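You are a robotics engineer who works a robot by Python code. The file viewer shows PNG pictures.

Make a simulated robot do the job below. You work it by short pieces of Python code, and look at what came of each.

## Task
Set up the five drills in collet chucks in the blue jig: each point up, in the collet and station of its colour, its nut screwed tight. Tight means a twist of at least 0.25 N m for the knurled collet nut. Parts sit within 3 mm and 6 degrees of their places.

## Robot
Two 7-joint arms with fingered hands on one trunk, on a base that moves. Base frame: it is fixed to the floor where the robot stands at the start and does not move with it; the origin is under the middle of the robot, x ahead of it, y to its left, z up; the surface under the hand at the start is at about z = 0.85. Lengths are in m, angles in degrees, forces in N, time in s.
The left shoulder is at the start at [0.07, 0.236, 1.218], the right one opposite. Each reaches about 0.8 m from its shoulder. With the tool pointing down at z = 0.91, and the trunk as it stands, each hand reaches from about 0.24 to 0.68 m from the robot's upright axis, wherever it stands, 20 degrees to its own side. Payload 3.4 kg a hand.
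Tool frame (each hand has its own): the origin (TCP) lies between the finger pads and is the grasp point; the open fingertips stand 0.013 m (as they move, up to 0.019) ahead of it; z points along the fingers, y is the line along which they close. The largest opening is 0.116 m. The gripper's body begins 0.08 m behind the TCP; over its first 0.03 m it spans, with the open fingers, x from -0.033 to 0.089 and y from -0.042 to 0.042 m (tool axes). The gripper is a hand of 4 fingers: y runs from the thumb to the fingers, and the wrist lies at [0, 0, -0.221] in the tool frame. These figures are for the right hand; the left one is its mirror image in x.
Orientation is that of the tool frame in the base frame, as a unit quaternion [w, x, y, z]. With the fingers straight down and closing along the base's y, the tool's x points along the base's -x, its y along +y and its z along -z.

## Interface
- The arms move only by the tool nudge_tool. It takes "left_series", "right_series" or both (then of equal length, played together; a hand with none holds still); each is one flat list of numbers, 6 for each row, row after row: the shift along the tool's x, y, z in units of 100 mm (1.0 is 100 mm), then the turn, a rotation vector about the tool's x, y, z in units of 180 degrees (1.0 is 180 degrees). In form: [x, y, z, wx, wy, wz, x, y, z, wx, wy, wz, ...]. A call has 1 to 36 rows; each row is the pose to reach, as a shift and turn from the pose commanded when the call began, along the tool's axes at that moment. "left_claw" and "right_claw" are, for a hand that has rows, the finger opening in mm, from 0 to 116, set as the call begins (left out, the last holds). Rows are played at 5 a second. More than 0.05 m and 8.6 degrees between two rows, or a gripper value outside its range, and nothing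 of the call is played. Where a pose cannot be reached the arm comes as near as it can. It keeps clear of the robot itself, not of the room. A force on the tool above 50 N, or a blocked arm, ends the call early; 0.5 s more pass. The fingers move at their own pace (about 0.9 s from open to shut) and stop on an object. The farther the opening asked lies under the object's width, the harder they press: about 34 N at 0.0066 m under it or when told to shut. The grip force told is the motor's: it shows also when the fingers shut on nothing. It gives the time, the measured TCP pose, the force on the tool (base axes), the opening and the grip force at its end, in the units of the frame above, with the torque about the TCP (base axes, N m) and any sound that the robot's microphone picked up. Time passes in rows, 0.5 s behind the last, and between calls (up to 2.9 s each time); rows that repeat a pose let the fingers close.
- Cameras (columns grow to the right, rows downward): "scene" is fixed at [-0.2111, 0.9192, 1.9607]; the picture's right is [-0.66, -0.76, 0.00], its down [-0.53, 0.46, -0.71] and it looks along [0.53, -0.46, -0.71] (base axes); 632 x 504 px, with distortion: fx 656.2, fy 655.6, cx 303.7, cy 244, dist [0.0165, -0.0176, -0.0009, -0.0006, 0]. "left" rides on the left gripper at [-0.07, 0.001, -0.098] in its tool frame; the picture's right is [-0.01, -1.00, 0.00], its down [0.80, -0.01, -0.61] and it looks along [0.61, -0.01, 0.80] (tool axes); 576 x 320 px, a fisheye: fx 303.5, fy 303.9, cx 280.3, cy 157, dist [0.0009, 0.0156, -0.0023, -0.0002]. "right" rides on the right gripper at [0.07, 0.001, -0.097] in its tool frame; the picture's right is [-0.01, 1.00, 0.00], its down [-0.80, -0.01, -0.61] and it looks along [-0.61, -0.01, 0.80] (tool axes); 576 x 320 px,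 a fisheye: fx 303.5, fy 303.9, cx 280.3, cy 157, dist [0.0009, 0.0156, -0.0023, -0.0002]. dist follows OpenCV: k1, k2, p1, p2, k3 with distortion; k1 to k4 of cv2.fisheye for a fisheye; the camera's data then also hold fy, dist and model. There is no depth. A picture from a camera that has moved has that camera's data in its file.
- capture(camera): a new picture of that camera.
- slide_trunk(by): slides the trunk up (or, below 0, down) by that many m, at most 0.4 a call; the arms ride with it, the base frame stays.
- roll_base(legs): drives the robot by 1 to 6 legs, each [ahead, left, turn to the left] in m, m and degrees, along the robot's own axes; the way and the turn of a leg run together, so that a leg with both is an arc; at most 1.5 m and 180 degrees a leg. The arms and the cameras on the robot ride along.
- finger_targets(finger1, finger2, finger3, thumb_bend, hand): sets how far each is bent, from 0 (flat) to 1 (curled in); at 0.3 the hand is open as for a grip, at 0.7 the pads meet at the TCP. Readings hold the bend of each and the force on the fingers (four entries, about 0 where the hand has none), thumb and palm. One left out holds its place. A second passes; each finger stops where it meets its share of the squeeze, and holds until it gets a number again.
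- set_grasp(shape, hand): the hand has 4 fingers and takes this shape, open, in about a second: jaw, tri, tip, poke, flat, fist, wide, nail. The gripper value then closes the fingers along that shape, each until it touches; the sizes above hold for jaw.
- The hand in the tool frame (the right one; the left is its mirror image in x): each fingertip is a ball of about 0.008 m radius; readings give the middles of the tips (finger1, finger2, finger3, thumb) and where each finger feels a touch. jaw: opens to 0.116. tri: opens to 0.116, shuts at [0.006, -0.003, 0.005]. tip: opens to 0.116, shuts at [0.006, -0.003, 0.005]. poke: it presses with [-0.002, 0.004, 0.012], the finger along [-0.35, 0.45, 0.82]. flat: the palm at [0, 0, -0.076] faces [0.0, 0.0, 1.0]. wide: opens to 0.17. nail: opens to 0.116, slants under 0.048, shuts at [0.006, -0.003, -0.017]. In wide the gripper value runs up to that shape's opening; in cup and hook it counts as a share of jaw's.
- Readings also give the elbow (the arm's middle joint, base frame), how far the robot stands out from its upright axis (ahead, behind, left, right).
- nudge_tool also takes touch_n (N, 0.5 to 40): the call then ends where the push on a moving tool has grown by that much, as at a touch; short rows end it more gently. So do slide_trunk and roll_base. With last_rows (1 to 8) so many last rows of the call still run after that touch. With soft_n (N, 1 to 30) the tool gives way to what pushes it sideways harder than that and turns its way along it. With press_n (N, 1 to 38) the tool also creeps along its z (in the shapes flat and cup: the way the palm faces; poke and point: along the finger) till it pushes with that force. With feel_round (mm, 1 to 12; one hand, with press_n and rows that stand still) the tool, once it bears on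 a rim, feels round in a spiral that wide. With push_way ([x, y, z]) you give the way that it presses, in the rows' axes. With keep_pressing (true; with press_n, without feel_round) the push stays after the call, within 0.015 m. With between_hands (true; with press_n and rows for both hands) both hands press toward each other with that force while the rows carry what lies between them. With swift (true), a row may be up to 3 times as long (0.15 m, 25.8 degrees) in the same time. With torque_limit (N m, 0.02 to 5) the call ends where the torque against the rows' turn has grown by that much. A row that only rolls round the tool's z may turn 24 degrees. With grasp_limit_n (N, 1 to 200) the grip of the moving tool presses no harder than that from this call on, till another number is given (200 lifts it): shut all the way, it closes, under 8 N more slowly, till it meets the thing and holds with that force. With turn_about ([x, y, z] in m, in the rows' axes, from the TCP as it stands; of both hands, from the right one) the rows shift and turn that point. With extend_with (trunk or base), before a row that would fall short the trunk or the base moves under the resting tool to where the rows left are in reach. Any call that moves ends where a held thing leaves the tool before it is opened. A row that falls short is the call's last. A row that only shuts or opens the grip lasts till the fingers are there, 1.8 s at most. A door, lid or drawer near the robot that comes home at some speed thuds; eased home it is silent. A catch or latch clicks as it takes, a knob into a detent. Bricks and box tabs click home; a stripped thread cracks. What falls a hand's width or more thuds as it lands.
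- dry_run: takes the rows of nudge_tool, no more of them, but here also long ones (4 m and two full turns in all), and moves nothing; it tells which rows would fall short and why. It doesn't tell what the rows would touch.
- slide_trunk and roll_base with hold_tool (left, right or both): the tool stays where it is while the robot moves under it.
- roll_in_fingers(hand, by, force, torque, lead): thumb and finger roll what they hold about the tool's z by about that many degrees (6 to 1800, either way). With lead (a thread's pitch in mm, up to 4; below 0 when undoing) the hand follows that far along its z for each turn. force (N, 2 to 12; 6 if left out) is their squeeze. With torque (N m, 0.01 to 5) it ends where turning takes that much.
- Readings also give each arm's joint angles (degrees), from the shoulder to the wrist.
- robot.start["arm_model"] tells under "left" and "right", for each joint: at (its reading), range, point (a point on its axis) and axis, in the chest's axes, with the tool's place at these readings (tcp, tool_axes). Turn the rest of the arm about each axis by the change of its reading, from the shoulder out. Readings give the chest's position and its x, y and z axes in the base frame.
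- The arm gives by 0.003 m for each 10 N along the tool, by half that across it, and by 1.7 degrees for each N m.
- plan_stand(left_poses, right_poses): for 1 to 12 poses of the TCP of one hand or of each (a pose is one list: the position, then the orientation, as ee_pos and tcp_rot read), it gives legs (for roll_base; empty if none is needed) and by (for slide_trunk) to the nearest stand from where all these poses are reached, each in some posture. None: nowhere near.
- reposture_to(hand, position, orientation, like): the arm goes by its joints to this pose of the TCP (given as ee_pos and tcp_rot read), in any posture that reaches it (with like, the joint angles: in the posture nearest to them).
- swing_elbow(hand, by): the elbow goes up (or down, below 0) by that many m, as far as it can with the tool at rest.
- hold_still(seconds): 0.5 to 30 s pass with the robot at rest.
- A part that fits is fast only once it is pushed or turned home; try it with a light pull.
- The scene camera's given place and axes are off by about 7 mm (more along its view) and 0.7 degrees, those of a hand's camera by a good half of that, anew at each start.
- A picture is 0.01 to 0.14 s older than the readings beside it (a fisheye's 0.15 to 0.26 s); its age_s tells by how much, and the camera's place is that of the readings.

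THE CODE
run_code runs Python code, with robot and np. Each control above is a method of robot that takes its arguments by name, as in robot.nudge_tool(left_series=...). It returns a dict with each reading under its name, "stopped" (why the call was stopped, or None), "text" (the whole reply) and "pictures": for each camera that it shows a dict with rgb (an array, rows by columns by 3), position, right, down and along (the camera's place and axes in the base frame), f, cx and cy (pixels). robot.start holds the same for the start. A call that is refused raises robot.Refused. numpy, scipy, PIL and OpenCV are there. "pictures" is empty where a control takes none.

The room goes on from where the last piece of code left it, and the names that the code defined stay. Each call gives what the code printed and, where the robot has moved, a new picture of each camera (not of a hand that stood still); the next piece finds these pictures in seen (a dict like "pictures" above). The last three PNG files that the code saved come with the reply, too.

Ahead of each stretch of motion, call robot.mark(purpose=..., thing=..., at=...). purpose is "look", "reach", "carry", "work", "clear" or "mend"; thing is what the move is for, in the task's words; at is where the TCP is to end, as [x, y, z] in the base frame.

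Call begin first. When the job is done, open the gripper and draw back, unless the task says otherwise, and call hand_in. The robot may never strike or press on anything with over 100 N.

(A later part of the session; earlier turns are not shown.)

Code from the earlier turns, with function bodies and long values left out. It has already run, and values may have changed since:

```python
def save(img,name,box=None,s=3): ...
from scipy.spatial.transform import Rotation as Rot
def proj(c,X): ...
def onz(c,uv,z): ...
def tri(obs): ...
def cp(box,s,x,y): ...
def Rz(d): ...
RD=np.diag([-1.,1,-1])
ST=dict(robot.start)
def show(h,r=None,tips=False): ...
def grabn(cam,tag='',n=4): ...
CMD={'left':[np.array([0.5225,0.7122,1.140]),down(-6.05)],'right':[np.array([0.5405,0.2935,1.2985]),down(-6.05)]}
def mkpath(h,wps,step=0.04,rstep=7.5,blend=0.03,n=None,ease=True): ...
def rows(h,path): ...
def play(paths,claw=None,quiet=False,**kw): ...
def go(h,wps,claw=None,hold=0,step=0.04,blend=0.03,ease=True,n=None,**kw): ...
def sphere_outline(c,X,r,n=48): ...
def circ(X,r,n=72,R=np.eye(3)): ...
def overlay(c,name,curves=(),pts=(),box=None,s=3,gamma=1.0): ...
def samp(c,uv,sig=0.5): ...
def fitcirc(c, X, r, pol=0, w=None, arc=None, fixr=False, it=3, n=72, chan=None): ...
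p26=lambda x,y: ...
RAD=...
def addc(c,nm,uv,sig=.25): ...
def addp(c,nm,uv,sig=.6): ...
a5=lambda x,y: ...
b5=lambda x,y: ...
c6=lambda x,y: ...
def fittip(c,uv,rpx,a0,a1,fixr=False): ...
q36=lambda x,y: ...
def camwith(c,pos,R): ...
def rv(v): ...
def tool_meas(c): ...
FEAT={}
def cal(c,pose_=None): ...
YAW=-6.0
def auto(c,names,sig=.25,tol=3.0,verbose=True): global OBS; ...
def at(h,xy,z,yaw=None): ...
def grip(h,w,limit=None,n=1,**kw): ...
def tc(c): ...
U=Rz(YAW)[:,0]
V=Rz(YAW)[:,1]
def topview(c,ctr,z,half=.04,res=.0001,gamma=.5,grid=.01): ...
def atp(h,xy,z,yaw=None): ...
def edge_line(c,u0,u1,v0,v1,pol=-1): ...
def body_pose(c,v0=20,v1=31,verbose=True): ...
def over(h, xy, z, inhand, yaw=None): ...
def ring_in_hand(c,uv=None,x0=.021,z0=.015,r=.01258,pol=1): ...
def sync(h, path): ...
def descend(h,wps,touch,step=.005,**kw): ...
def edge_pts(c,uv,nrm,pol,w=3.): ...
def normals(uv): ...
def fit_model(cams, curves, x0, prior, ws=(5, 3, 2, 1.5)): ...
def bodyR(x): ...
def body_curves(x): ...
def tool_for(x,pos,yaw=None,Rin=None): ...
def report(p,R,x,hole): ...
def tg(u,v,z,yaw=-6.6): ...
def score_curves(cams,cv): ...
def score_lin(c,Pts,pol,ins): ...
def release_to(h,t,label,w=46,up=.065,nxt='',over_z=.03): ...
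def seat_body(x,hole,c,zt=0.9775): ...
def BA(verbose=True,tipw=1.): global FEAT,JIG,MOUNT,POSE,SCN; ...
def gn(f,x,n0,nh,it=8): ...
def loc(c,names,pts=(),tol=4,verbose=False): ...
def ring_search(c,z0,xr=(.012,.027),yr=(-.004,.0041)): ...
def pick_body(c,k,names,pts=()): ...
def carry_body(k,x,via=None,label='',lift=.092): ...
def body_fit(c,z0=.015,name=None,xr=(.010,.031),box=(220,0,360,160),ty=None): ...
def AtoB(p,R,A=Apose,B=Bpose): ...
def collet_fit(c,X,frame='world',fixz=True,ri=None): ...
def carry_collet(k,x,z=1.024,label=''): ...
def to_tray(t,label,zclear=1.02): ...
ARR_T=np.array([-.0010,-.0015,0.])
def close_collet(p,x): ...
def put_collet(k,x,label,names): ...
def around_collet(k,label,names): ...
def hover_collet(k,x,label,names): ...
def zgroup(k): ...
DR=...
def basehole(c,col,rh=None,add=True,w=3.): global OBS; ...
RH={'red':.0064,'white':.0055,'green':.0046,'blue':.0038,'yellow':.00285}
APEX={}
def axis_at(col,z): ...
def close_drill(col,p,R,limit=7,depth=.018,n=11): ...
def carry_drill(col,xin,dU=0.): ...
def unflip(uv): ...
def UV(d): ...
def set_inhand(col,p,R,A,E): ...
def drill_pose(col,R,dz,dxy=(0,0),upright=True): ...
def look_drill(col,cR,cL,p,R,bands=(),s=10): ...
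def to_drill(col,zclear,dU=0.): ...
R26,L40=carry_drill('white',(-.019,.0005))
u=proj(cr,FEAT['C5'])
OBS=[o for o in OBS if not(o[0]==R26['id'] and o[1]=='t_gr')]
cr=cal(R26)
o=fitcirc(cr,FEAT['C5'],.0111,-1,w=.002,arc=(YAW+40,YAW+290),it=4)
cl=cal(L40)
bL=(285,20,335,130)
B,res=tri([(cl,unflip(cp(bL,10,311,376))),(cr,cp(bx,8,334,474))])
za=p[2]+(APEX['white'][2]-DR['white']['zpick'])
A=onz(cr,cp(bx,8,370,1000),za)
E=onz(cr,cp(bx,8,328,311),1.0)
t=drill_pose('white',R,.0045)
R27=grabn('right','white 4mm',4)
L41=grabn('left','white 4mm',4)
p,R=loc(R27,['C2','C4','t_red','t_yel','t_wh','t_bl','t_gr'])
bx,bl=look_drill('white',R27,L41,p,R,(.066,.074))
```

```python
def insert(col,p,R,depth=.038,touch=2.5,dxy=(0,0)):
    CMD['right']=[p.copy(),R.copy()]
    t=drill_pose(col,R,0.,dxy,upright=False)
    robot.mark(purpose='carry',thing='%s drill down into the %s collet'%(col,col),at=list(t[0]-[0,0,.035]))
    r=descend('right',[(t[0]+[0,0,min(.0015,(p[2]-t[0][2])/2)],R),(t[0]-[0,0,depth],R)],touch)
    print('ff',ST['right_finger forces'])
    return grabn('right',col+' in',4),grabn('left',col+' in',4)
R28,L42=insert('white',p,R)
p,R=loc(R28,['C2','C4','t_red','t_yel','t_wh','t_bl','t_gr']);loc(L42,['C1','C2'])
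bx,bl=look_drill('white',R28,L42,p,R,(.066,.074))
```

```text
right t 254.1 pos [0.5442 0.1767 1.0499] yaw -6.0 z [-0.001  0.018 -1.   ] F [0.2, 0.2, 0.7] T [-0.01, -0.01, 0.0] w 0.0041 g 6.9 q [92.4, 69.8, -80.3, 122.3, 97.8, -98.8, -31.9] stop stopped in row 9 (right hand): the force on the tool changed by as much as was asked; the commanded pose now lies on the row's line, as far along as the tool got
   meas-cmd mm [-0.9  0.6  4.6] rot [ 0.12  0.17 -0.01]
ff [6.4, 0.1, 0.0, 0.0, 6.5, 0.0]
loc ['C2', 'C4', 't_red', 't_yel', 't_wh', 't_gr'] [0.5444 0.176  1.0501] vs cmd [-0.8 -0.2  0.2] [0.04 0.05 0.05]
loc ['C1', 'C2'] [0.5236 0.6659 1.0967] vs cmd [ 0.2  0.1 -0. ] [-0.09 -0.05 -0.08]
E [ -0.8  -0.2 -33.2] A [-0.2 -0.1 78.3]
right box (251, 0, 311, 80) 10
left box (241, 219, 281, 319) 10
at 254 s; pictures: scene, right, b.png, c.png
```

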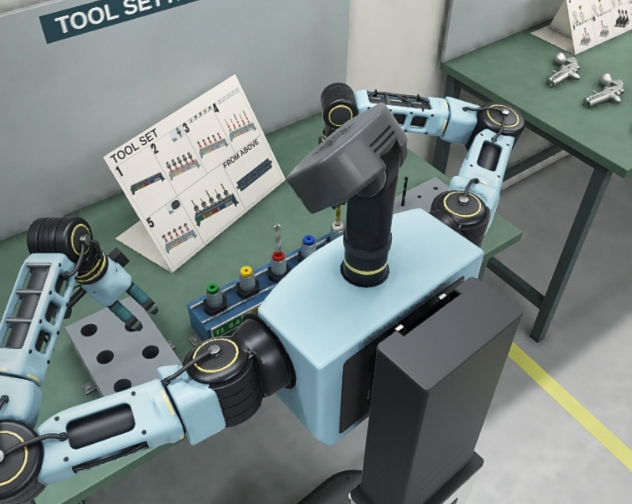

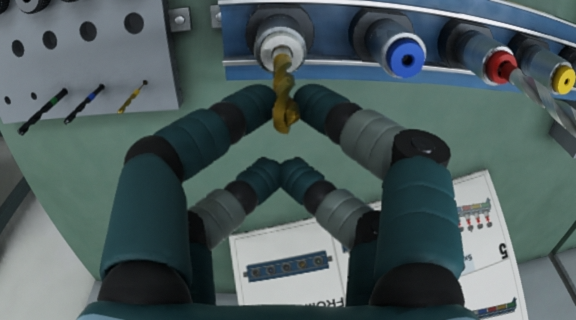

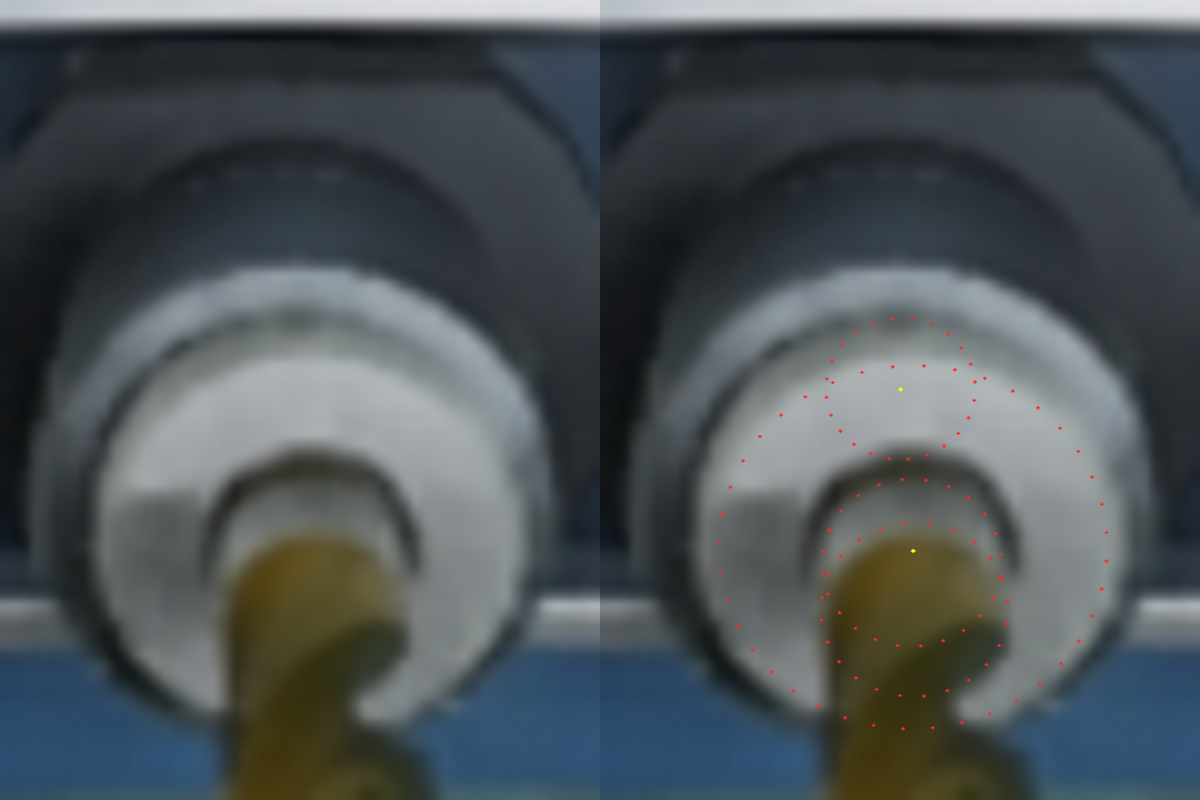

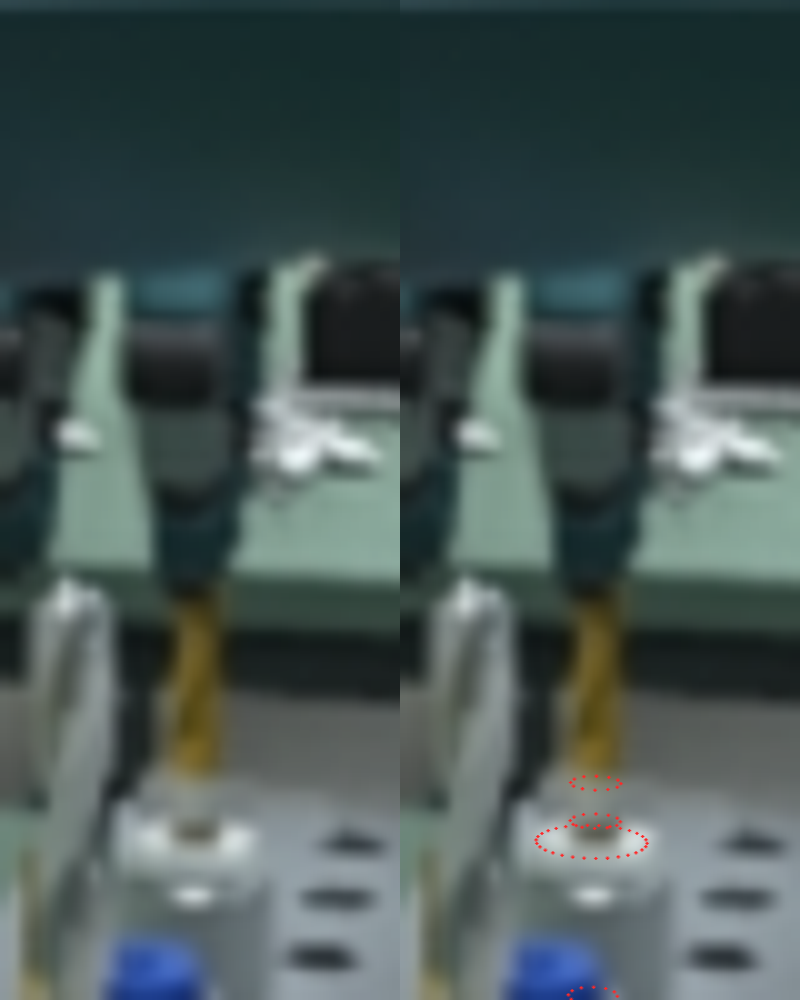

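```python
def to_drill(col,zclear,yin=.002):
    d=DR[col];t=over('right',APEX[col],APEX[col][2]-.013,(-.0187,yin));t=(t[0]-ARR_T*[0,0,0]+[0,0,.001],t[1])
    p,R=CMD['right'];op=round(2000*d['r']+14)
    robot.mark(purpose='clear',thing='drill set in its collet',at=list(np.r_[p[:2],zclear]))
    w=[(np.r_[p[:2],zclear+.008],R,.016),(np.r_[(p-V*((p-FEAT['h5'])@V+.06))[:2],zclear+.004],t[1],.05),(np.r_[t[0][:2],max(t[0][2]+.06,1.0)],t[1],.035),t]
    path=[(p,R)]*2+mkpath('right',w,step=.045);path+=[path[-1]]*2
    dd=robot.dry_run(right_series=rows('right',path))['text'];assert dd.startswith('every row'),dd
    robot.mark(purpose='reach',thing=col+' drill',at=list(t[0]))
    r=play({'right':path},{'right':op});assert not r['stopped']
    c=grabn('right','around '+col,3)
    for k in DR: basehole(c,k,RH[k])
    p,R=loc(c,[]);cr=cal(c)
    overlay(c,'b.png',[proj(cr,circ(FEAT['d%sb'%d['k']],RH[col],30)),proj(cr,circ(axis_at(col,APEX[col][2]-.002),d['r'],30))],pts=[proj(cr,APEX[col])],box=(220,0,350,160),s=6)
    return c,p,R
def close_drill(col,p,R,limit=7,depth=.018,n=11,yin=.002):
    zt=APEX[col][2]-depth+.004
    x=RD@R.T@(axis_at(col,zt-.004)-p);d=Rz(YAW)@np.r_[x[0]+.0187,x[1]-yin,0]+[0,0,zt-p[2]];print('trim',d*1000);assert np.linalg.norm(d)<.006
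    CMD['right'][0]=p.copy();Rr=CMD['right'][1]
    r=play({'right':[(p+d,Rr)]*n},{'right':0},grasp_limit_n=limit,quiet=True);show('right',tips=True);print(r.get('right_touch'))
    c=grabn('right','grip '+col,3);dd=DR[col]
    for k in DR: basehole(c,k,RH[k])
    p,R=loc(c,[]);cr=cal(c)
    overlay(c,'b.png',[proj(cr,circ(FEAT['d%sb'%dd['k']],RH[col],30)),proj(cr,circ(axis_at(col,APEX[col][2]-.002),dd['r'],30))],pts=[proj(cr,APEX[col])],box=(220,0,350,160),s=6)
    print('in hand',RD@R.T@(APEX[col]-p));return c,p,R
CMD['right']=[p.copy(),R.copy()]
R29,p,R=to_drill('green',1.088)
L43=grabn('left','white set',4);save(L43['rgb'][::-1,::-1].copy(),'c.png',(285,20,335,130),10)
```

```text
right t 258.0 pos [ 0.58   -0.0807  0.9485] yaw -6.0 z [ 0.     0.008 -1.   ] F [0.0, 0.6, -0.3] T [-0.01, -0.01, -0.01] w 0.0241 g 0.2 q [76.6, 83.4, -81.8, 86.8, 89.1, -84.6, -81.8] stop None
   meas-cmd mm [2.  2.1 0.9] rot [ 0.46 -0.02  0.04]
loc [] [ 0.5806 -0.0823  0.9485] vs cmd [2.5 0.5 0.9] [ 0.34 -0.13 -0.01]
at 258 s; pictures: scene, right, b.png, c.png
```

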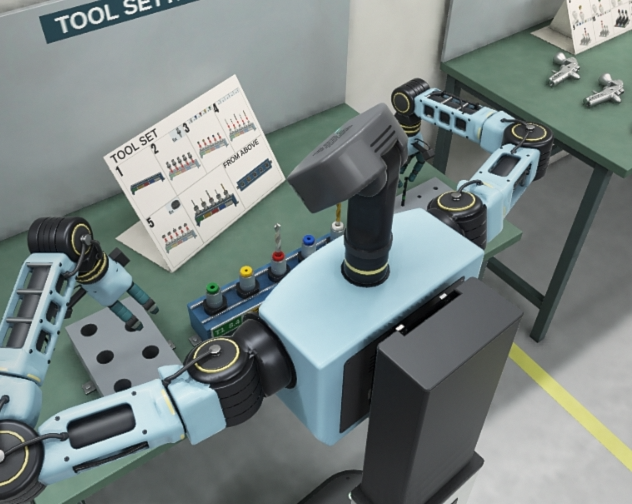

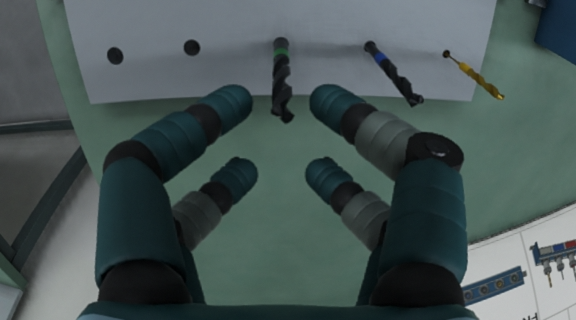

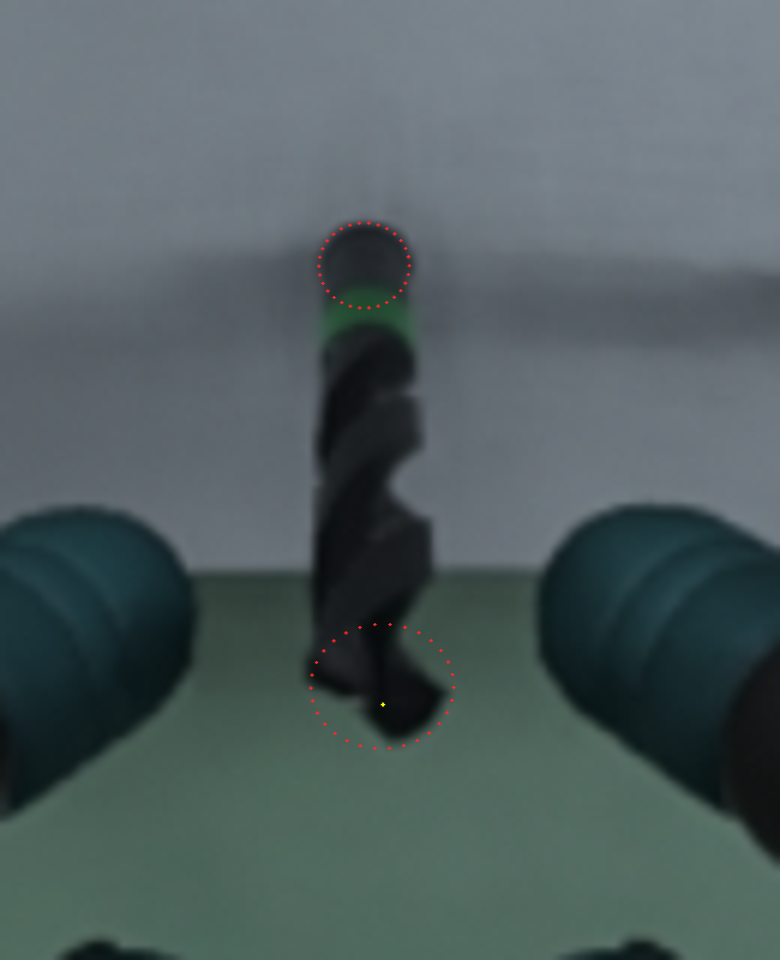

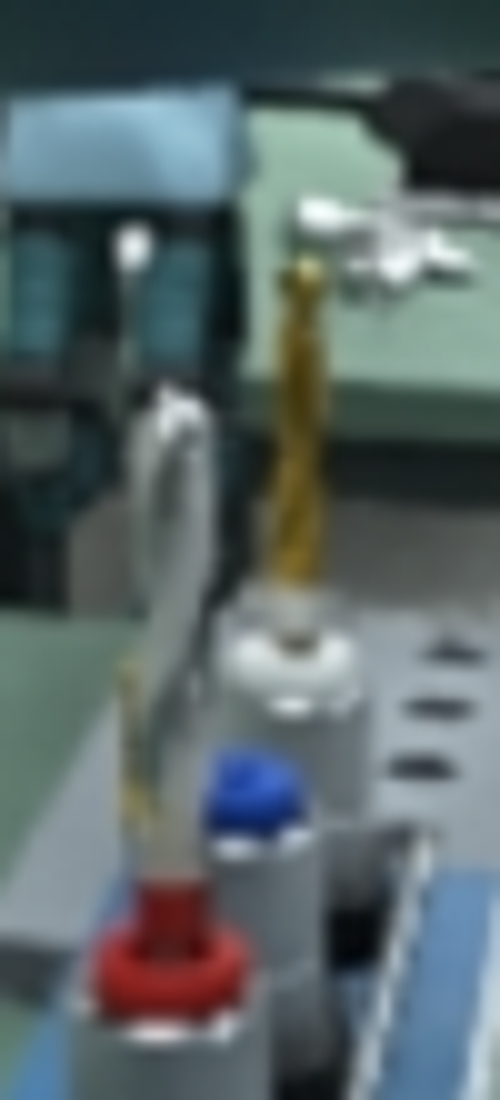

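```python
R30,p,R=close_drill('green',p,R)
```

```text
trim [-2.5762 -0.706  -2.9311]
right t 260.3 pos [ 0.5773 -0.0832  0.9439] yaw -6.0 z [ 0.     0.008 -1.   ] F [0.3, -0.4, -0.1] T [0.02, -0.03, 0.0] w 0.0033 g 7.0 q [76.2, 83.9, -82.0, 87.2, 89.2, -83.9, -81.9] stop None
   tips [[0.0189, 0.0104, 0.0035], [-0.0188, 0.0049, 0.0046], [-0.0191, -0.0057, 0.0053], [0.0171, -0.0104, 0.0036]] ff [5.2, 0.0, 0.1, 0.0, 5.1, 0.1] bend [0.69, 0.71, 0.71, 0.68]
[[0.0181, 0.0044, 0.0042], None, None, [0.0181, -0.0046, 0.0036]]
loc [] [ 0.5777 -0.0834  0.9441] vs cmd [-0.3 -0.4 -1.5] [ 0.34 -0.28  0.01]
in hand [-0.0183  0.0028  0.0156]
at 260 s; pictures: scene, right, b.png
```

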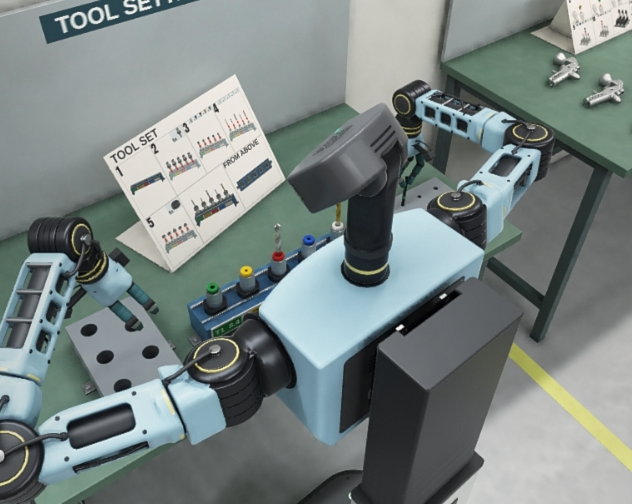

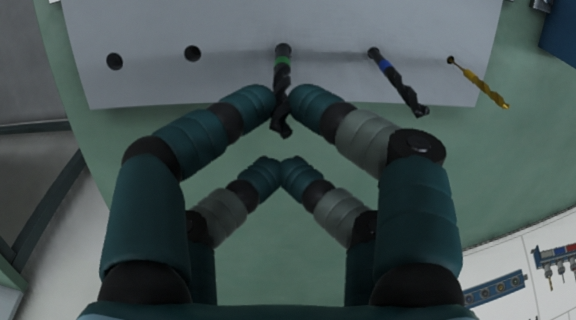

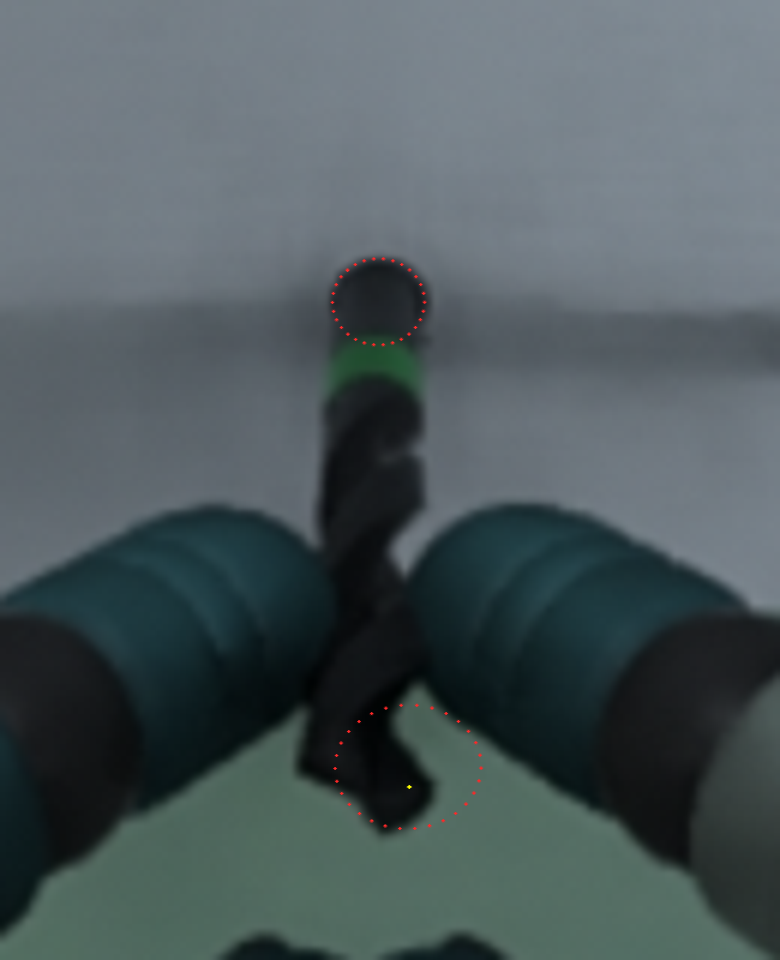

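```python
def carry_drill(col,xin,dU=0.,zc=1.098):
    p,R=CMD['right'];k='C%d'%DR[col]['st'];low=p[2]-0.855;DR[col]['zpick']=p[2]
    t=over('right',FEAT[k],0.9847+.010+low,xin)
    robot.mark(purpose='carry',thing='%s drill to station T%d'%(col,DR[col]['st']),at=list(t[0]))
    pre=[(p+[0,0,dz],R) for dz in(.002,.008,.018)]
    zc=max(t[0][2]+.008,zc)
    CMD['right']=[p+[0,0,.018],R]
    v0=(t[0]-FEAT['h5'])@V
    w=[(np.r_[p[:2],zc-.04],R,.035),(np.r_[(t[0]-V*(v0+.075)+dU*U)[:2],zc],R,.04),(np.r_[(t[0]+dU*U-.025*V)[:2],zc],R,.02)]
    if zc-t[0][2]>.015: w+=[(np.r_[t[0][:2],zc-.003],R,.012)]
    path=mkpath('right',w+[t],step=.036);CMD['right']=[p,R];path=pre+path+[path[-1]]*2
    # clearance of the hanging drill from the standing ones
    P=np.array([q[0]+q[1]@np.array([.0187,0,0]) for q in path]);P=np.array([a+(b-a)*u for a,b in zip(P[:-1],P[1:]) for u in np.linspace(0,1,8)])
    for c_ in DR:
        if DR[c_].get('set'): print(c_,'min dist mm %.0f'%(np.linalg.norm((P-FEAT['C%d'%DR[c_]['st']])[:,:2],axis=1).min()*1000))
    m=(P-FEAT['h5'])@V>-.04;print('lowest end over the jig',(P[m,2]-low).min(),len(path))
    d=robot.dry_run(right_series=rows('right',path))['text'];assert d.startswith('every row'),d
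    r=play({'right':path});show('right',tips=True);print(r.get('right_touch'));assert not r['stopped']
    return grabn('right','over '+k,4),grabn('left','watch '+k,4)
DR['red']['set']=DR['white']['set']=True
CMD['right'][0]=p.copy()
R31,L44=carry_drill('green',(-.0183,.002),dU=-.03)
p,R=loc(R31,['C2','C4','k1','k2','k4','k5'],verbose=True);loc(L44,['C2'])
cr=cal(R31);u=proj(cr,FEAT['C1']);print(u)
save(R31['rgb'],'b.png',(240,0,330,150),8)
cl=cal(L44);print(unflip(proj(cl,FEAT['C1'])))
save(L44['rgb'][::-1,::-1].copy(),'c.png',(245,15,325,195),6)
```

```text
red min dist mm 30
white min dist mm 32
lowest end over the jig 0.9946999999999999 31
right t 267.3 pos [0.5736 0.4863 1.0858] yaw -6.0 z [ 0.004  0.002 -1.   ] F [0.0, -0.9, -0.7] T [0.0, -0.01, -0.02] w 0.0033 g 2.9 q [99.3, 7.1, -83.1, 87.2, 98.6, -98.1, -3.8] stop None
   meas-cmd mm [-1.3  0.7  2. ] rot [ 0.1  -0.23  0.04]
right t 267.3 pos [0.5736 0.4863 1.0858] yaw -6.0 z [ 0.004  0.002 -1.   ] F [0.0, -0.9, -0.7] T [0.0, -0.01, -0.02] w 0.0033 g 2.9 q [99.3, 7.1, -83.1, 87.2, 98.6, -98.1, -3.8] stop None
   tips [[0.0196, 0.0106, 0.0036], [-0.0191, 0.0062, 0.0051], [-0.0191, -0.0057, 0.0053], [0.0171, -0.0104, 0.0036]] ff [2.1, 0.0, 0.1, 0.1, 2.0, 0.0] bend [0.68, 0.71, 0.71, 0.68]
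[[0.0176, 0.0052, 0.0035], None, None, [0.0178, -0.0038, 0.0047]]
   C2 d mm [-0.2 -0.1] r 3.16 mad 0.18 n 72
   C4 d mm [0.4 0.2] r 3.54 mad 0.11 n 72
   k1 d mm [-0.1  0.1] r 16.18 mad 0.06 n 72
   k2 d mm [0.1 0.1] r 16.25 mad 0.06 n 54
   k4 d mm [ 0.1 -0.1] r 16.18 mad 0.06 n 72
loc ['C2', 'C4', 'k1', 'k2', 'k4'] [0.5738 0.4857 1.0854] vs cmd [-1.2  0.   1.6] [ 0.01 -0.26 -0.05]
loc ['C2'] [0.5233 0.6669 1.0968] vs cmd [-0.1  1.1  0.2] [-0.13 -0.03 -0.05]
[283.2419  40.6011]
[276.6609 169.3966]
at 267 s; pictures: scene, right, b.png, c.png
```

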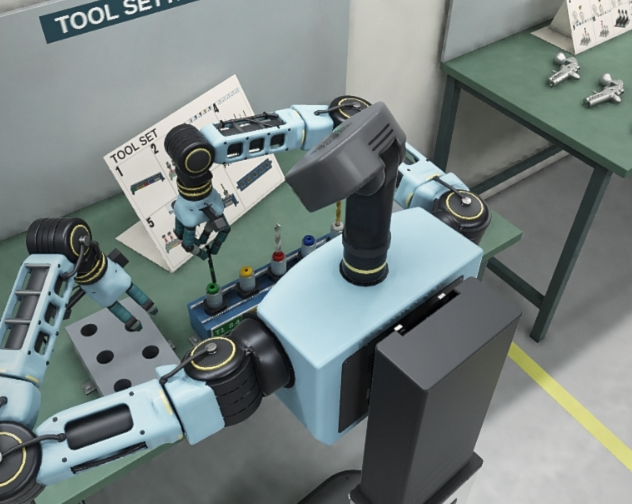

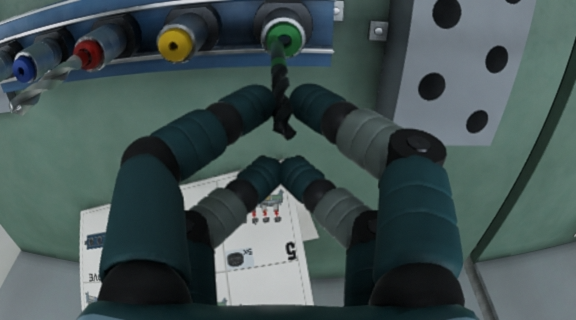

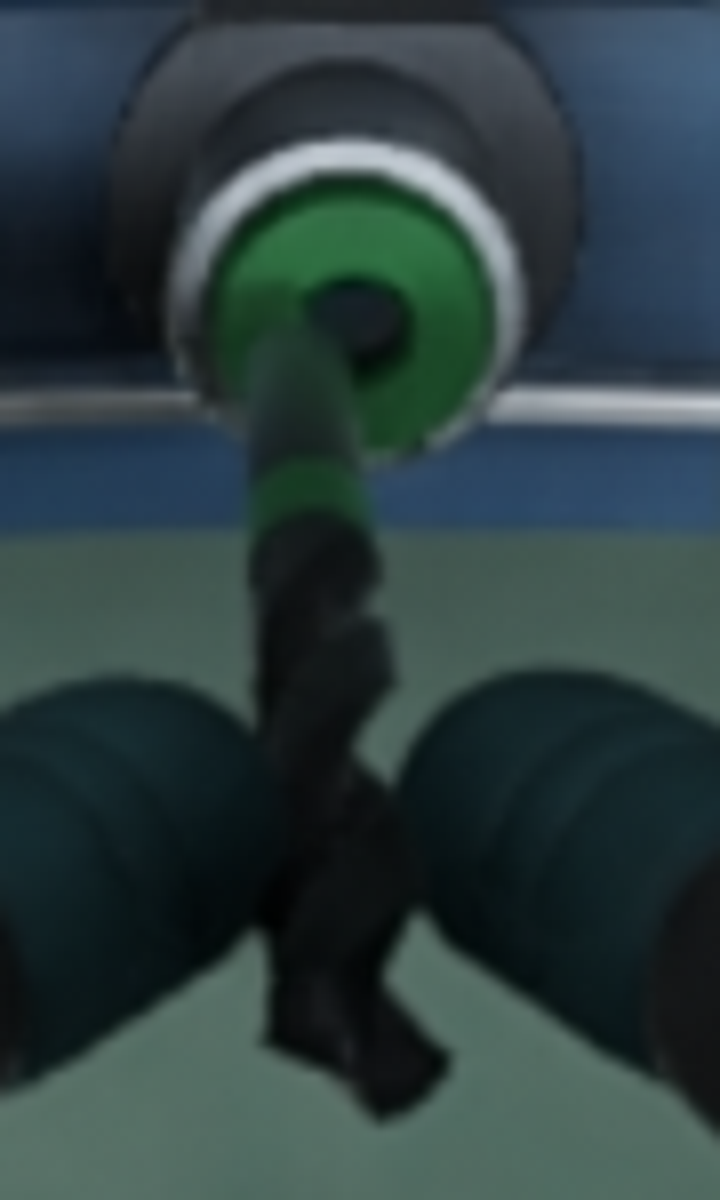

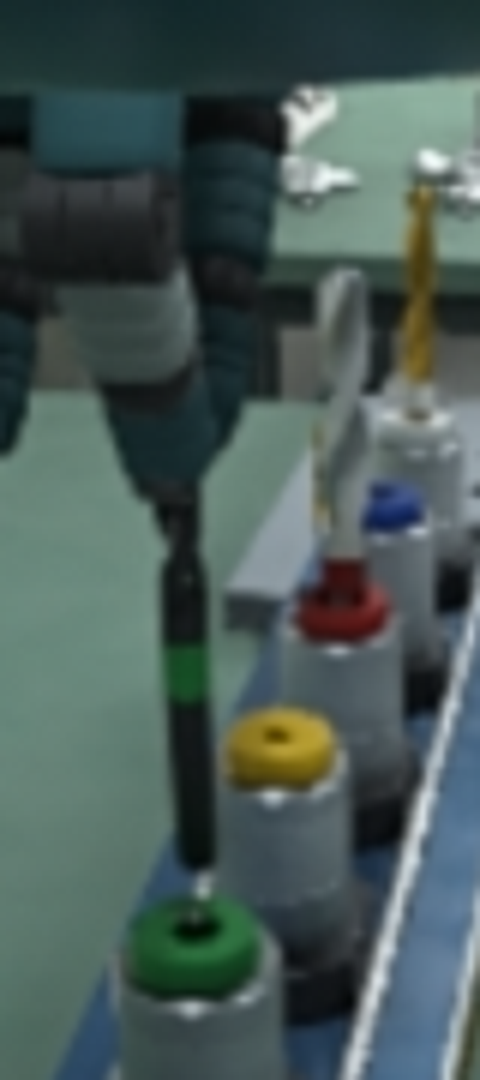

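```python
def meas_drill(col,cR,cL,p,R,eR,eL,aR,bx=(240,0,330,150),sR=8,bL=None,sL=6,zE=None):
    k='C%d'%DR[col]['st'];cr=cal(cR);cl=cal(cL);C=FEAT[k]
    o=fitcirc(cr,C,RAD[k][0],1,w=.0015,arc=(YAW+70,YAW+250),it=4);print('hole',UV(o['X']-C).round(2),o['r'],o['mad'],(o['uv']-bx[:2]+.5)*sR)
    print('left hole pred',(unflip(proj(cl,C))-bL[:2]+.5)*sL)
    E,res=tri([(cl,unflip(cp(bL,sL,*eL))),(cr,cp(bx,sR,*eR))]);print('E',UV(E-C).round(2),res,'z at pick',DR[col]['zpick']-(p[2]-E[2]))
    A=onz(cr,cp(bx,sR,*aR),p[2]+(APEX[col][2]-DR[col]['zpick']));print('A',UV(A-C).round(2),'L',np.linalg.norm(A-E))
    return A,E
A,E=meas_drill('green',R31,L44,p,R,(299,368),(197,863),(355,1068),bL=(245,15,325,195))
set_inhand('green',p,R,A,E);print(DR['green'])
bx,bl=look_drill('green',R31,L44,p,R,(.059,.067))
```

```text
hole [0.26 0.47 0.  ] 0.005196397511710858 0.188993498643318 [355.4676 331.7258]
left hole pred [192.9655 929.3797]
E [-0.12 -4.15 11.79] [array([0.2, 0. ]), array([-0. , -0.3])] z at pick 0.8552934097265192
A [ -0.31  -0.61 116.1 ] L 0.10437922359960151
{'k': 'g', 'r': 0.0042, 'st': 1, 'zpick': np.float64(0.9440945356204509), 'A': array([ 0.0174,  0.0015, -0.0156]), 'E': array([ 0.0176, -0.0021,  0.0887])}
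E [-0.1 -4.2 11.8] A [ -0.3  -0.6 116.1]
right box (253, 0, 313, 80) 10
left box (278, 134, 318, 234) 10
at 267 s; pictures: b.png, c.png
```

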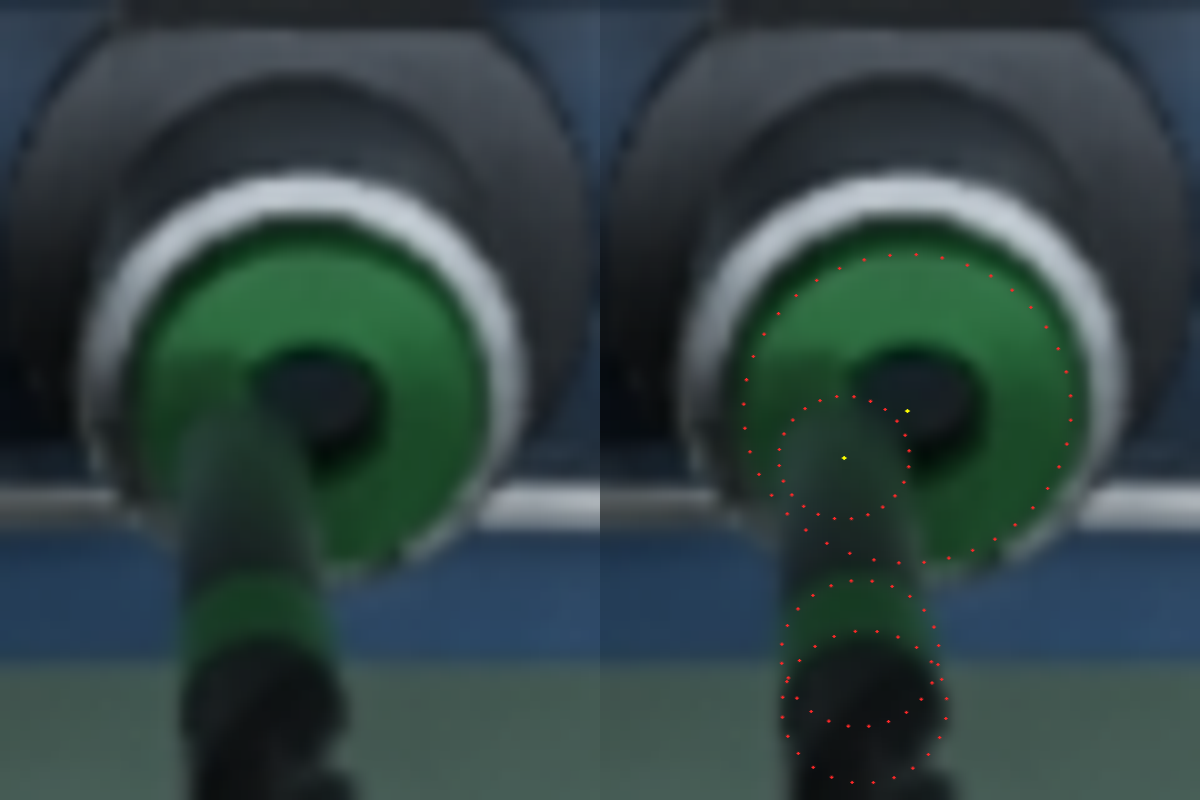

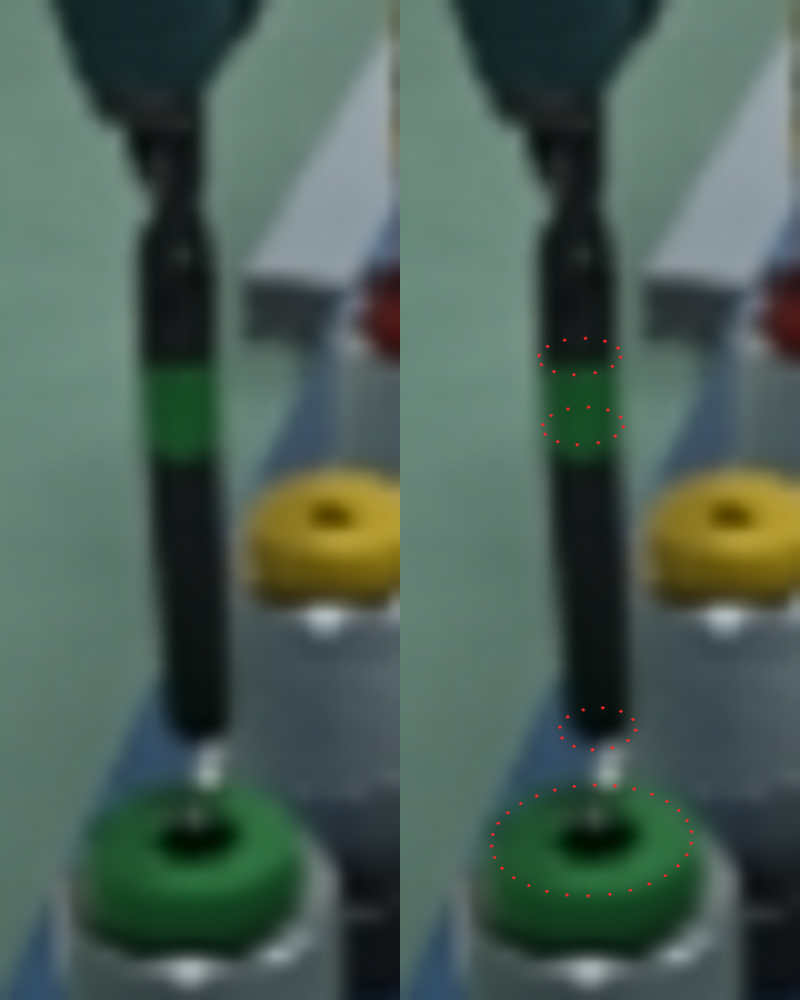

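```python
FEAT['C1']=FEAT['C1']+.0001*U+.00045*V
def near_hole(col,p,R,marks,marksL,bands,dz=.004):
    CMD['right']=[p.copy(),R.copy()]
    t=drill_pose(col,R,dz);print(UV(t[0]-p),np.degrees(Rot.from_matrix(t[1]@R.T).as_rotvec()))
    robot.mark(purpose='carry',thing='%s drill into the %s collet'%(col,col),at=list(t[0]-[0,0,.038]))
    r=go('right',[t],step=.006,hold=2);print('ff',ST['right_finger forces'])
    cR=grabn('right',col+' 4mm',4);cL=grabn('left',col+' 4mm',4)
    p,R=loc(cR,marks);loc(cL,marksL)
    look_drill(col,cR,cL,p,R,bands);return cR,cL,p,R
R32,L45,p,R=near_hole('green',p,R,['C2','C4','k1','k2','k4','k5'],['C2'],(.059,.068))
```

```text
[ 0.3855  1.5847 -7.7988] [ 1.9464 -0.0962 -0.    ]
right t 268.4 pos [0.5748 0.4866 1.0766] yaw -6.0 z [ 0.008  0.034 -0.999] F [0.0, 0.1, -1.3] T [-0.03, 0.02, -0.01] w 0.0033 g 3.2 q [98.0, 8.4, -83.1, 89.0, 97.6, -96.0, -3.5] stop None
   meas-cmd mm [ 0.5 -0.6 -1. ] rot [-0.03 -0.1   0.09]
ff [2.1, 0.0, 0.0, 0.0, 2.1, 0.0]
loc ['C2', 'C4', 'k1', 'k2', 'k4'] [0.5736 0.4857 1.0777] vs cmd [-0.7 -1.5  0.1] [-0.04 -0.27  0.03]
loc ['C2'] [0.5235 0.6668 1.0968] vs cmd [0.1 1.1 0.2] [-0.14 -0.02 -0.06]
E [-0.2 -1.6  4. ] A [ -0.7  -1.5 108.4]
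right box (249, 0, 309, 80) 10
left box (278, 134, 318, 234) 10
at 268 s; pictures: scene, right, b.png, c.png
```

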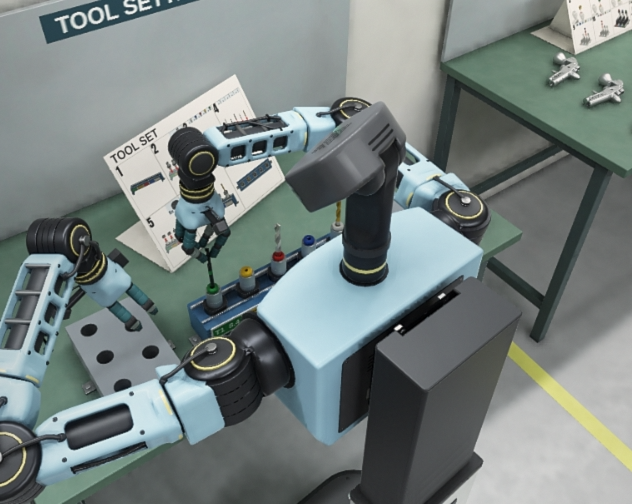

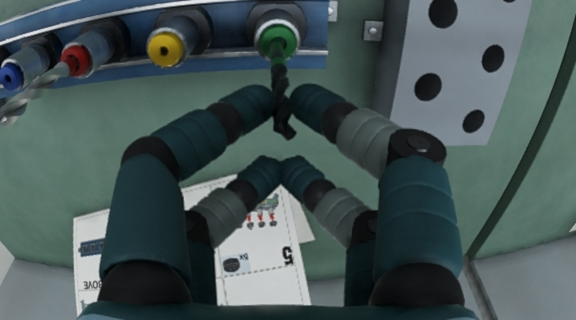

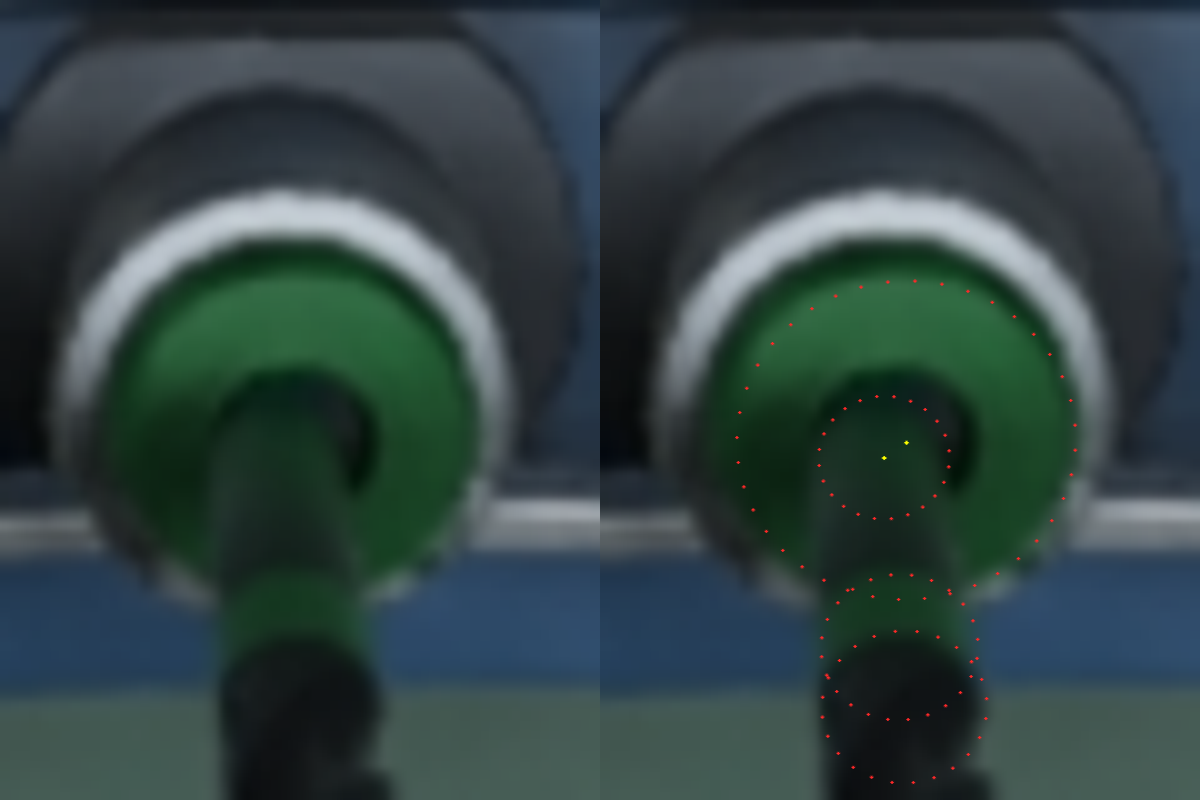

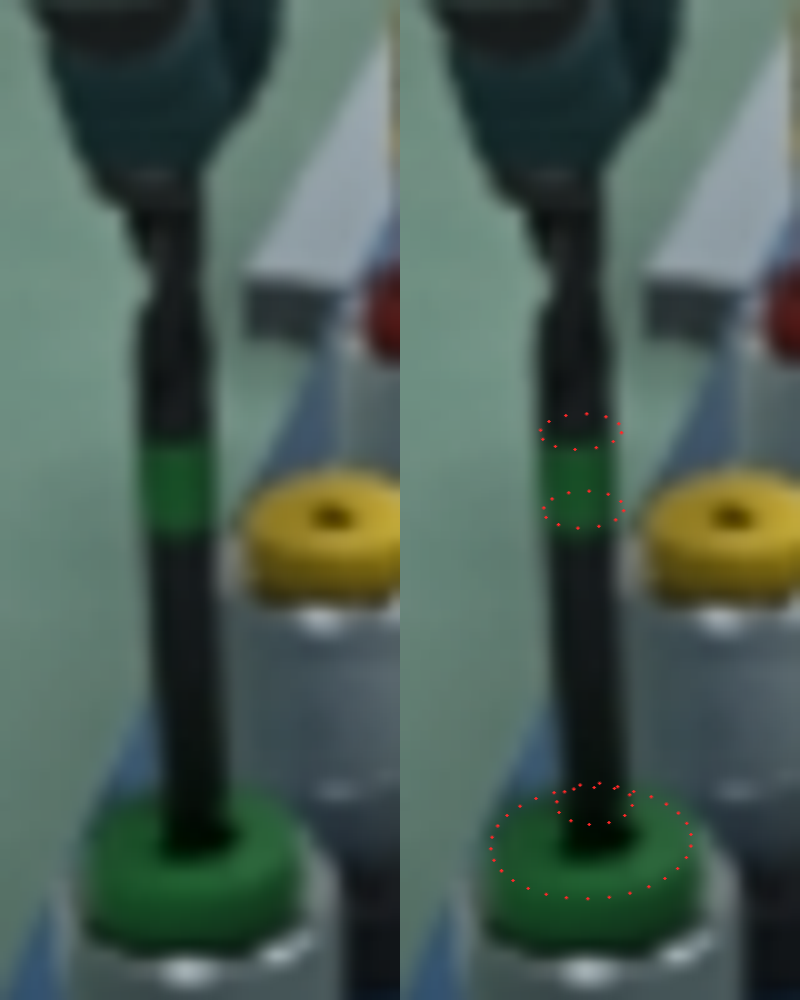

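```python
def insert(col,p,R,depth=.038,touch=2.5,dxy=(0,0)):
    CMD['right']=[p.copy(),R.copy()]
    t=drill_pose(col,R,0.,dxy,upright=False);h0=p[2]-t[0][2]
    robot.mark(purpose='carry',thing='%s drill down into the %s collet'%(col,col),at=list(t[0]-[0,0,.035]))
    zs=[h0-.001,h0-.0025,min(h0-.0045,0)]+list(np.linspace(min(h0-.0045,0),-depth,9)[1:])
    path=[(t[0]+[0,0,z],R) for z in zs];r=play({'right':path},touch_n=touch)
    if r['stopped']: sync('right',[(p,R)]+path)
    print('ff',ST['right_finger forces'])
    return grabn('right',col+' in',4),grabn('left',col+' in',4)
R33,L46=insert('green',p,R,dxy=(-.0002,-.0001),touch=2.2)
p,R=loc(R33,['C2','C4','k1','k2','k4','k5']);loc(L46,['C2'])
bx,bl=look_drill('green',R33,L46,p,R,(.059,.068))
```

```text
right t 271.4 pos [0.5738 0.4881 1.0407] yaw -6.0 z [ 0.006  0.036 -0.999] F [-0.4, 1.3, 0.5] T [-0.03, -0.02, -0.02] w 0.002 g 2.8 q [95.4, 8.9, -86.6, 90.6, 95.2, -92.0, -3.0] stop stopped in row 11 (right hand): the force on the tool changed by as much as was asked; the commanded pose now lies on the row's line, as far along as the tool got
   meas-cmd mm [0.1 0.9 5. ] rot [0.14 0.29 0.06]
ff [2.0, 0.0, 0.0, 0.0, 1.9, 0.0]
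loc ['C2', 'k1', 'k2', 'k4'] [0.5737 0.4874 1.0395] vs cmd [ 0.   0.2 -1.2] [0.08 0.09 0.  ]
loc ['C2'] [0.5237 0.6668 1.0968] vs cmd [0.3 1.  0.2] [-0.14 -0.01 -0.06]
E [ -0.3   0.2 -34.2] A [-0.7  0.1 70.2]
right box (248, 0, 308, 80) 10
left box (278, 134, 318, 234) 10
at 271 s; pictures: scene, right, b.png, c.png
```

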